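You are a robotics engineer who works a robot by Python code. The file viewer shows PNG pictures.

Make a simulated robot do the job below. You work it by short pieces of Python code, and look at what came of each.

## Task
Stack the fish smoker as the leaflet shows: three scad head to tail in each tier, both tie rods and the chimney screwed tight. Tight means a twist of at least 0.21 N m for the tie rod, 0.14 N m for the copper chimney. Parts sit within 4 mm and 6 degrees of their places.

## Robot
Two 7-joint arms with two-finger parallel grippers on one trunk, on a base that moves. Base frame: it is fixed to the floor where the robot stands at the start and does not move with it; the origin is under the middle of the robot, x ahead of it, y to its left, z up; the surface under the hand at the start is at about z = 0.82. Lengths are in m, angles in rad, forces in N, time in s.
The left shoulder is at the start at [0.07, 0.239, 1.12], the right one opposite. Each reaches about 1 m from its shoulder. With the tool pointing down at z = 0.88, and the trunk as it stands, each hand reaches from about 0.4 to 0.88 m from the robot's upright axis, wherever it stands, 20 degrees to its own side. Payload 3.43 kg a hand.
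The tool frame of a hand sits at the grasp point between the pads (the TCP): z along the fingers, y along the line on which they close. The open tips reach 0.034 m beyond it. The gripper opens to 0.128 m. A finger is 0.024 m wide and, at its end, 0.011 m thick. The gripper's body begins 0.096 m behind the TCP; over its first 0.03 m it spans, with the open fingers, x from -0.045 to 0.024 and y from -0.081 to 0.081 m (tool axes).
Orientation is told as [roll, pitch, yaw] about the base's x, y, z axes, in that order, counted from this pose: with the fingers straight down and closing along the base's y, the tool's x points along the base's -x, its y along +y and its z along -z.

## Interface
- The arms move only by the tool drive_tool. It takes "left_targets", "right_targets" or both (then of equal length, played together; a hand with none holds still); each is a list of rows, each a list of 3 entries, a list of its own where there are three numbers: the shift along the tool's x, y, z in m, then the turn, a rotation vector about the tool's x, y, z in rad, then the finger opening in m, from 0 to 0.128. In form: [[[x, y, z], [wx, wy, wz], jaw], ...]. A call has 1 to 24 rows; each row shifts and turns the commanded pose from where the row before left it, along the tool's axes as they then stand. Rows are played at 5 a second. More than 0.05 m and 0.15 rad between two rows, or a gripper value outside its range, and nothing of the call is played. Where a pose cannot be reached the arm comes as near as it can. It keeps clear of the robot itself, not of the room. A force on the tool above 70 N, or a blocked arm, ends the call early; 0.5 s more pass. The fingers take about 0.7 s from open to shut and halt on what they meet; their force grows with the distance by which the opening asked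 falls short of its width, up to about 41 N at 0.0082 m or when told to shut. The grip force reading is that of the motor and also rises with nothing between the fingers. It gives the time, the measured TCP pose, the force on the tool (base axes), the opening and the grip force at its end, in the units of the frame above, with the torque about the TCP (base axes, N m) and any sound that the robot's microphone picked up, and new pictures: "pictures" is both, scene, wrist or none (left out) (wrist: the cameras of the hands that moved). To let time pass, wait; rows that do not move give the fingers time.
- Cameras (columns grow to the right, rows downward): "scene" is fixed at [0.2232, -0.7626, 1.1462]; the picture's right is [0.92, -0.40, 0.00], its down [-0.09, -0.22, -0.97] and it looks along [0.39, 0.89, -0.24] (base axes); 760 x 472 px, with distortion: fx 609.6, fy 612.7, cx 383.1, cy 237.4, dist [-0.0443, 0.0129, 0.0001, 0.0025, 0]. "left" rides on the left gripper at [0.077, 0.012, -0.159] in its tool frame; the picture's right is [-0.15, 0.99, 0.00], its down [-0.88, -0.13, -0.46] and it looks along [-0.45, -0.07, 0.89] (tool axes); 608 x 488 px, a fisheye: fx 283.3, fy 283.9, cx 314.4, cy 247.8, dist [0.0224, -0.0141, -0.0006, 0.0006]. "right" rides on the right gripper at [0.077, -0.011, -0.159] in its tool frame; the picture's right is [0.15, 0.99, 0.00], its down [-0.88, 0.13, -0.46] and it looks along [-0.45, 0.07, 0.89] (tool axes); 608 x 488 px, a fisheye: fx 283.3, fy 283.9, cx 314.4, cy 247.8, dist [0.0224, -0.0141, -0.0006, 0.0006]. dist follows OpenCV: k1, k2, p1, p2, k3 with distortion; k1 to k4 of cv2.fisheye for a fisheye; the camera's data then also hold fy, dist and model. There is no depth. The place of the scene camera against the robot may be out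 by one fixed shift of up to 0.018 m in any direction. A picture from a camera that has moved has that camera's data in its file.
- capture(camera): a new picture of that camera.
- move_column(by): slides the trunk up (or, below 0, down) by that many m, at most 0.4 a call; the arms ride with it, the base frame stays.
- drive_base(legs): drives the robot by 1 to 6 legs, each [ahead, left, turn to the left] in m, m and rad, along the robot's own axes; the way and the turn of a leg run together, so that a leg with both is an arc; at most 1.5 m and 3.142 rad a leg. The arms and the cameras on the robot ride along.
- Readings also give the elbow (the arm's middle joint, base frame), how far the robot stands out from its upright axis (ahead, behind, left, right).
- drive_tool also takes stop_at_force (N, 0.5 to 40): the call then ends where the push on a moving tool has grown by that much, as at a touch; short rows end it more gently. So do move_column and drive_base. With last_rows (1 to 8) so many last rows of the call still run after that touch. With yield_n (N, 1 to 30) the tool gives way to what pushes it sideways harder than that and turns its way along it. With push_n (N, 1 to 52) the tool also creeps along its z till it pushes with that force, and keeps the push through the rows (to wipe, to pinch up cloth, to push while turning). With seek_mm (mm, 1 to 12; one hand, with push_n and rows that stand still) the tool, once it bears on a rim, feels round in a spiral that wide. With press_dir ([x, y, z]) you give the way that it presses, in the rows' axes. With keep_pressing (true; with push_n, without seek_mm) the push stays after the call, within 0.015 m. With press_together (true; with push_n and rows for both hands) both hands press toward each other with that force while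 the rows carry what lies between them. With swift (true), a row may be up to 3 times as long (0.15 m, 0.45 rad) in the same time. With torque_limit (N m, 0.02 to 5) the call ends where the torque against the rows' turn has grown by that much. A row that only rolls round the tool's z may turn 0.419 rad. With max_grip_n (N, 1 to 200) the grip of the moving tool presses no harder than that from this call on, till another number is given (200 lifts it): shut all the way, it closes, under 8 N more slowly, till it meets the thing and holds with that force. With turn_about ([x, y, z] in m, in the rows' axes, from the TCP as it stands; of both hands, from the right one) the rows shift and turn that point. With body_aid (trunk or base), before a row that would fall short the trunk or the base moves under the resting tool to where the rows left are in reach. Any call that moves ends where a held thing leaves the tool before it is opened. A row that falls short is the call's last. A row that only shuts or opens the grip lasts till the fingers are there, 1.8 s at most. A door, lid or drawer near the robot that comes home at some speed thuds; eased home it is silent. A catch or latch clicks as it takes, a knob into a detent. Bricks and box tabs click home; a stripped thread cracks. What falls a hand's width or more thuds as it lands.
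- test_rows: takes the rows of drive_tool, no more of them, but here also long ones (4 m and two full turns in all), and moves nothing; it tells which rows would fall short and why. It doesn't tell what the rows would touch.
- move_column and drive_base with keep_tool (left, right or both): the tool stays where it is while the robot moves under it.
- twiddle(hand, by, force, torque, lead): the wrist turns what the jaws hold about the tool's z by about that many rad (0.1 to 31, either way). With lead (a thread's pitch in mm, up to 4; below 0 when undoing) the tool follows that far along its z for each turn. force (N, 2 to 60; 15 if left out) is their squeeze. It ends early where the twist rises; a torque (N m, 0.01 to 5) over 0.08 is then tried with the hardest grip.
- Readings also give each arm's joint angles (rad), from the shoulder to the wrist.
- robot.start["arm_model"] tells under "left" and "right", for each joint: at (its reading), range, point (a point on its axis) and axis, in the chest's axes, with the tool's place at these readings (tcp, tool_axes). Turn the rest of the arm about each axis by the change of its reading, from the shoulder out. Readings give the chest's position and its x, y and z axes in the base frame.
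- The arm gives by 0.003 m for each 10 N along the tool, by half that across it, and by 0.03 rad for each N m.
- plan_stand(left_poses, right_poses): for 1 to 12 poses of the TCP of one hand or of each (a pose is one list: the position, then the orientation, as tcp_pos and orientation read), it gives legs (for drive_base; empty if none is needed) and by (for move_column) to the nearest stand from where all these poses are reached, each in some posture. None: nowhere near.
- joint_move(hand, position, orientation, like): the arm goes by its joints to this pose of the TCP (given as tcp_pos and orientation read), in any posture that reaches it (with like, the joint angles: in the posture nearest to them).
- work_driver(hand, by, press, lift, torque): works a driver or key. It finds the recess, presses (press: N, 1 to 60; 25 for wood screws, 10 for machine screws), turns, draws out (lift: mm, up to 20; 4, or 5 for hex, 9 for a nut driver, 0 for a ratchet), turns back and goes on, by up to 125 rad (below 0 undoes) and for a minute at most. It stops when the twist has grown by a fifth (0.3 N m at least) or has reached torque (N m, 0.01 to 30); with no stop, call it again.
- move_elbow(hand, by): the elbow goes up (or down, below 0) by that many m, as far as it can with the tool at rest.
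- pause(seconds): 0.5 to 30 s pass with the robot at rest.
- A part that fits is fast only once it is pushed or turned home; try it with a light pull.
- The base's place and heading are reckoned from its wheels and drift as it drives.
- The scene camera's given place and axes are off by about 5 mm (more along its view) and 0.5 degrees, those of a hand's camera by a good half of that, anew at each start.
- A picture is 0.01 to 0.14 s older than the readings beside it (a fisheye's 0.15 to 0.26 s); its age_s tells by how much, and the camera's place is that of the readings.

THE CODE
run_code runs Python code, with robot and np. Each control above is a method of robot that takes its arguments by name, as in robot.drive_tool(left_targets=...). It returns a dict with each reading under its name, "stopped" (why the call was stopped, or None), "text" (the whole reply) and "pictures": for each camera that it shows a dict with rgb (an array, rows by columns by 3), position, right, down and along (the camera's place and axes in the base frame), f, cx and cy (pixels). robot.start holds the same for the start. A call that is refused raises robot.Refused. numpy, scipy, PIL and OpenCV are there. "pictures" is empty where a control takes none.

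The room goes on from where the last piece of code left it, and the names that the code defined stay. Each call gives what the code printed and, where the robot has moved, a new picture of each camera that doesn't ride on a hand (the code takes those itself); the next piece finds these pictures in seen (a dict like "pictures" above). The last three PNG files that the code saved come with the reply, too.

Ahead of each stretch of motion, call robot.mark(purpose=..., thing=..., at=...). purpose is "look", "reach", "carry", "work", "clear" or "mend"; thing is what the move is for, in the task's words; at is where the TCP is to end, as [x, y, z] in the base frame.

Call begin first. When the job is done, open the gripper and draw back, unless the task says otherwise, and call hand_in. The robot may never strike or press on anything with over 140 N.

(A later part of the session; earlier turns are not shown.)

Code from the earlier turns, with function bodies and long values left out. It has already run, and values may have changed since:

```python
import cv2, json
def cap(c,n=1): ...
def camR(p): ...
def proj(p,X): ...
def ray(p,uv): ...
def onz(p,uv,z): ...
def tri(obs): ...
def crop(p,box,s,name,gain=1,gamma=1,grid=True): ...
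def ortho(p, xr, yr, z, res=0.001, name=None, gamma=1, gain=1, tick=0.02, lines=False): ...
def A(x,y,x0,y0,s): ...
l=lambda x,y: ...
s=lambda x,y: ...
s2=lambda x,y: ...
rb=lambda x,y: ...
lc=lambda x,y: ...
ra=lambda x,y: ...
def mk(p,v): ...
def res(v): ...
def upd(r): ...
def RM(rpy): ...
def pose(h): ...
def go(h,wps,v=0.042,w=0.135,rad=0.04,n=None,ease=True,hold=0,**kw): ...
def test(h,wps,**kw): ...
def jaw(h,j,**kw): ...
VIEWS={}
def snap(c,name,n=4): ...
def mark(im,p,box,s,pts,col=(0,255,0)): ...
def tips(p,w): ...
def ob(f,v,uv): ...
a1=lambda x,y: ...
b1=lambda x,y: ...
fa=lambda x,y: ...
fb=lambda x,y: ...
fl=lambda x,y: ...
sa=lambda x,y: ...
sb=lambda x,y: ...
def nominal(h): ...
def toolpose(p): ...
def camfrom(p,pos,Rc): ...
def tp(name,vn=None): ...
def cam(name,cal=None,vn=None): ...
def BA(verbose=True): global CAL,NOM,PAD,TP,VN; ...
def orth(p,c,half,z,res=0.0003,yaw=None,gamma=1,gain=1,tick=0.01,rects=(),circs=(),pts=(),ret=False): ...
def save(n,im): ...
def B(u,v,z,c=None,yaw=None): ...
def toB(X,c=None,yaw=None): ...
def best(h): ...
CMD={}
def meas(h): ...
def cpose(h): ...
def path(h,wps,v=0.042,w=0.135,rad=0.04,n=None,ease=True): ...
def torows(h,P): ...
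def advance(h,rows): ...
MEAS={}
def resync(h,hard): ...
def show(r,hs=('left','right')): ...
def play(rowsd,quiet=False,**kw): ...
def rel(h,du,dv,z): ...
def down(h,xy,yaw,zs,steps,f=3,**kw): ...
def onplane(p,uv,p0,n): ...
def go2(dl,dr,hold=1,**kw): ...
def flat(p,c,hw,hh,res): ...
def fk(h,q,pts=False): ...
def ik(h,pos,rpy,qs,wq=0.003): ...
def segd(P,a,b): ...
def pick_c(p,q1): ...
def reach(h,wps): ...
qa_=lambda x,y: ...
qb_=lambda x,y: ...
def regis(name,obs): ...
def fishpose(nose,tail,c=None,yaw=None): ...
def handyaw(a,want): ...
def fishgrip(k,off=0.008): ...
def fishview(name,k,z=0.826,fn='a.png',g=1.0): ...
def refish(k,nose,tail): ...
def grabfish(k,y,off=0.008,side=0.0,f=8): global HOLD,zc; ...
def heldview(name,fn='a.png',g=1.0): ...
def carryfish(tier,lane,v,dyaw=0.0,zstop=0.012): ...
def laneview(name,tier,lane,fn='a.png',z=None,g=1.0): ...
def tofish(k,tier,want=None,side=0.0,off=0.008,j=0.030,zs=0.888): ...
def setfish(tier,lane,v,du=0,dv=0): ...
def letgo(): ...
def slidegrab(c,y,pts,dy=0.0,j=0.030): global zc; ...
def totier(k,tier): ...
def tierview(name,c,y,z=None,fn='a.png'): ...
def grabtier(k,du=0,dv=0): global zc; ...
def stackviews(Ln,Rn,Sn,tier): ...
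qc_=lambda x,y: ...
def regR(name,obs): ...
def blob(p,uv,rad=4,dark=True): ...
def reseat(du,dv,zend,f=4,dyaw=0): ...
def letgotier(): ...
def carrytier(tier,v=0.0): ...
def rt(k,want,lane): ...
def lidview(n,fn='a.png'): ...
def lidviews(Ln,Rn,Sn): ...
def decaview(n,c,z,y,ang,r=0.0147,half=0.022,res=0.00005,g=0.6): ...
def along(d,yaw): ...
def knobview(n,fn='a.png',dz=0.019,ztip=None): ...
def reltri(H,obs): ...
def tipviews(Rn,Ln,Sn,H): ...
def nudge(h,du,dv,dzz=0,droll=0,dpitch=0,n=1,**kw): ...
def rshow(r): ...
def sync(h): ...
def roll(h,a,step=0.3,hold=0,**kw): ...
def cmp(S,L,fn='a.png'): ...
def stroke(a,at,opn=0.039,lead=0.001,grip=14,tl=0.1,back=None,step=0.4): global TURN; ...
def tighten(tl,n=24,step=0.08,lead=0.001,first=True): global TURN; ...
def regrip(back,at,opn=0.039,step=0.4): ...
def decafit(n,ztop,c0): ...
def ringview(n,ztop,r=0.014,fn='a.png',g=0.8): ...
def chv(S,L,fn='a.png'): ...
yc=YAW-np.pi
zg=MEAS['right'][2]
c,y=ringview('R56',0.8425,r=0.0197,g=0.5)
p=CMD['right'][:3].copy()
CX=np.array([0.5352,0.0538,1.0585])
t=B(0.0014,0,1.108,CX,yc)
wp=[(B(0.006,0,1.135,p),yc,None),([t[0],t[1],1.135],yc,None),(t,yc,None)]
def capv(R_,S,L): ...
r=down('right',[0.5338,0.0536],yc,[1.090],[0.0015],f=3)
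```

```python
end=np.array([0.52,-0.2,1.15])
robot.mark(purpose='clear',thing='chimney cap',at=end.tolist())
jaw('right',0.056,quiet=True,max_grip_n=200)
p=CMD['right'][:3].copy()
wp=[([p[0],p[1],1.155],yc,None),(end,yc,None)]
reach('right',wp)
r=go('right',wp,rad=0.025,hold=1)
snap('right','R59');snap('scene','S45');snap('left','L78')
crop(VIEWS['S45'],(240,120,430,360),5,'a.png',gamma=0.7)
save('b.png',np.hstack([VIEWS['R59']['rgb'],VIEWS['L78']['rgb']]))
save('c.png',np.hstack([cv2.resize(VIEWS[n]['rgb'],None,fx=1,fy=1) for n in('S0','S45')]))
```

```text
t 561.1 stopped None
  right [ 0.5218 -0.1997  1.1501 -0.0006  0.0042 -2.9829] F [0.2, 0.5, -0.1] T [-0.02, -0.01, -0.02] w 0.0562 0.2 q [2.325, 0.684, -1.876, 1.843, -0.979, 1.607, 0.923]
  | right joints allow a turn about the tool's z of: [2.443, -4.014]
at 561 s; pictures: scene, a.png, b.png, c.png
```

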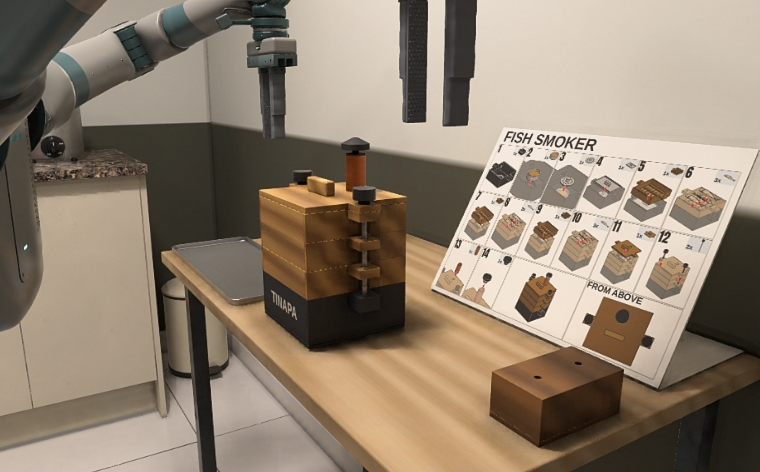

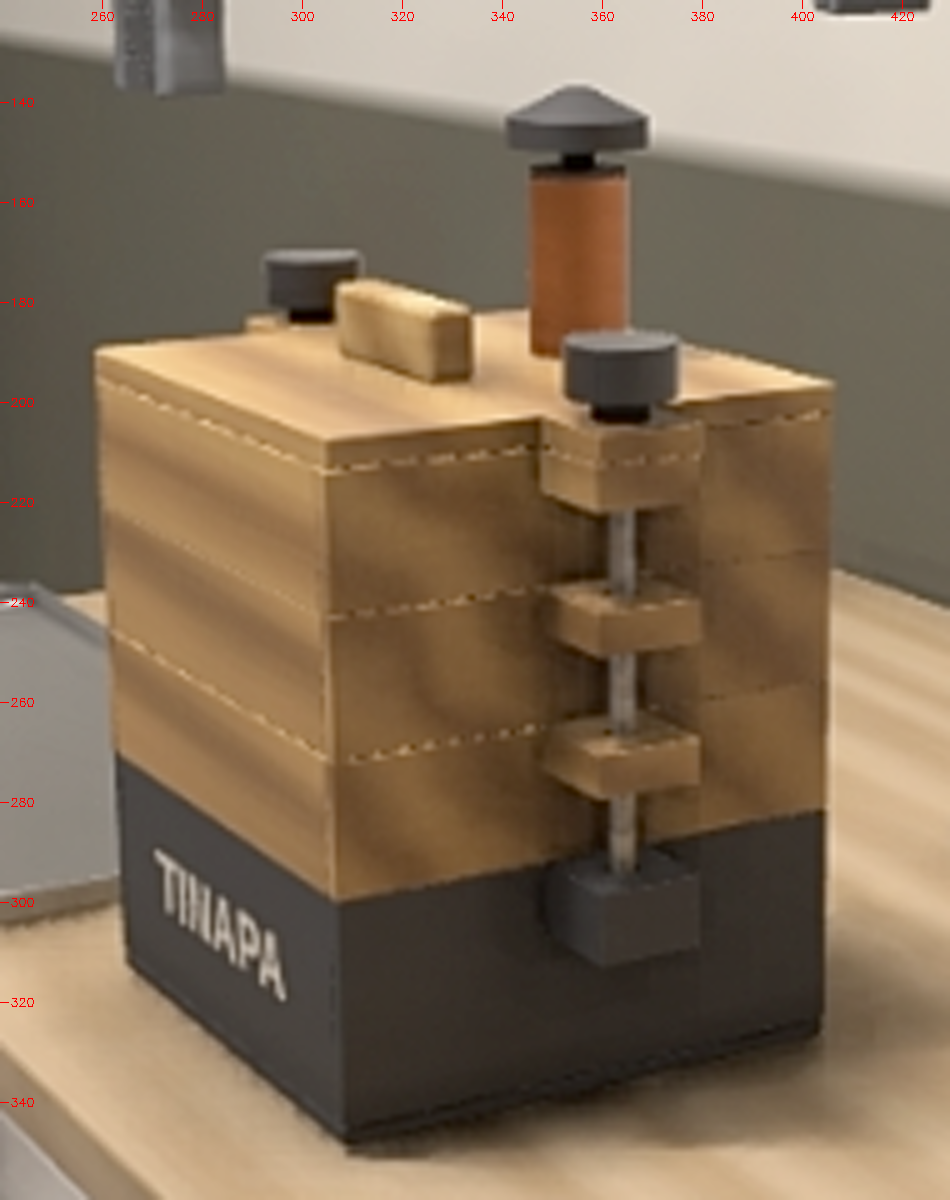

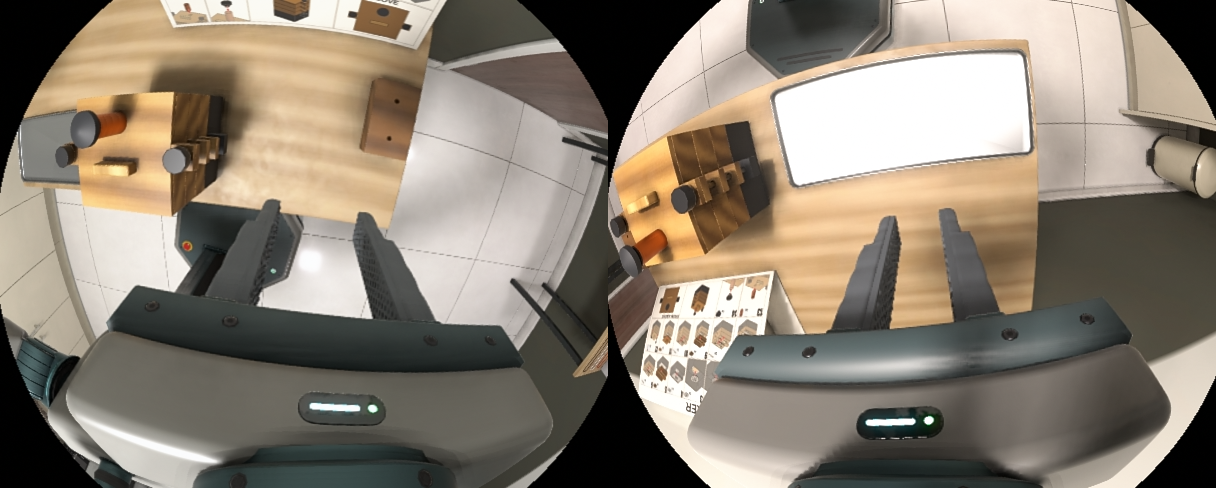

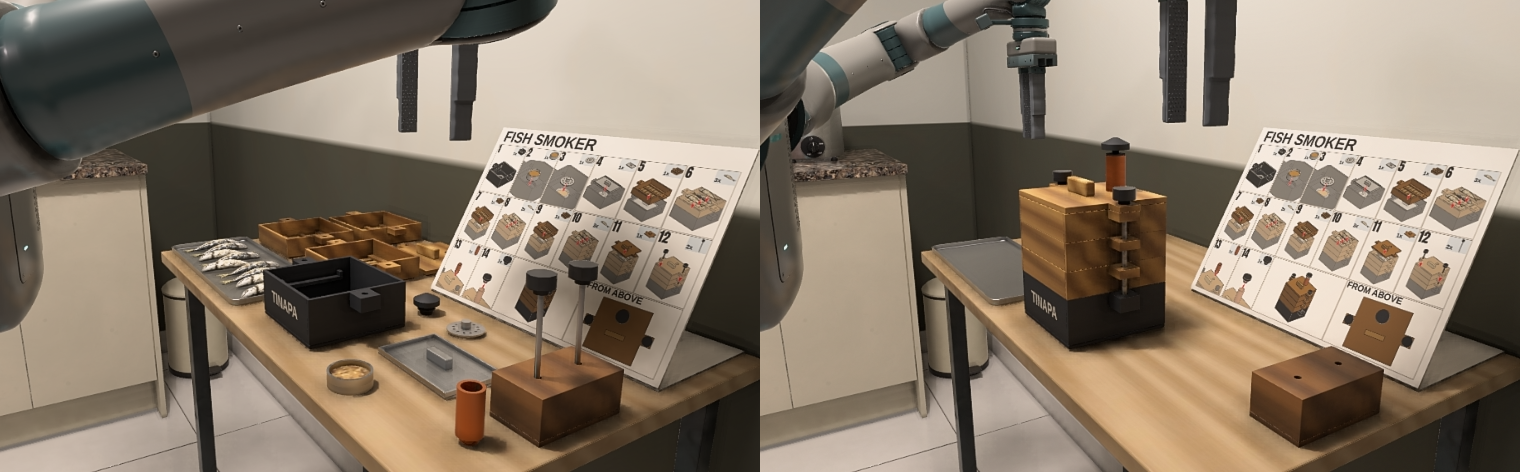

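Request:
hand_in()

```text
Handed in.
```

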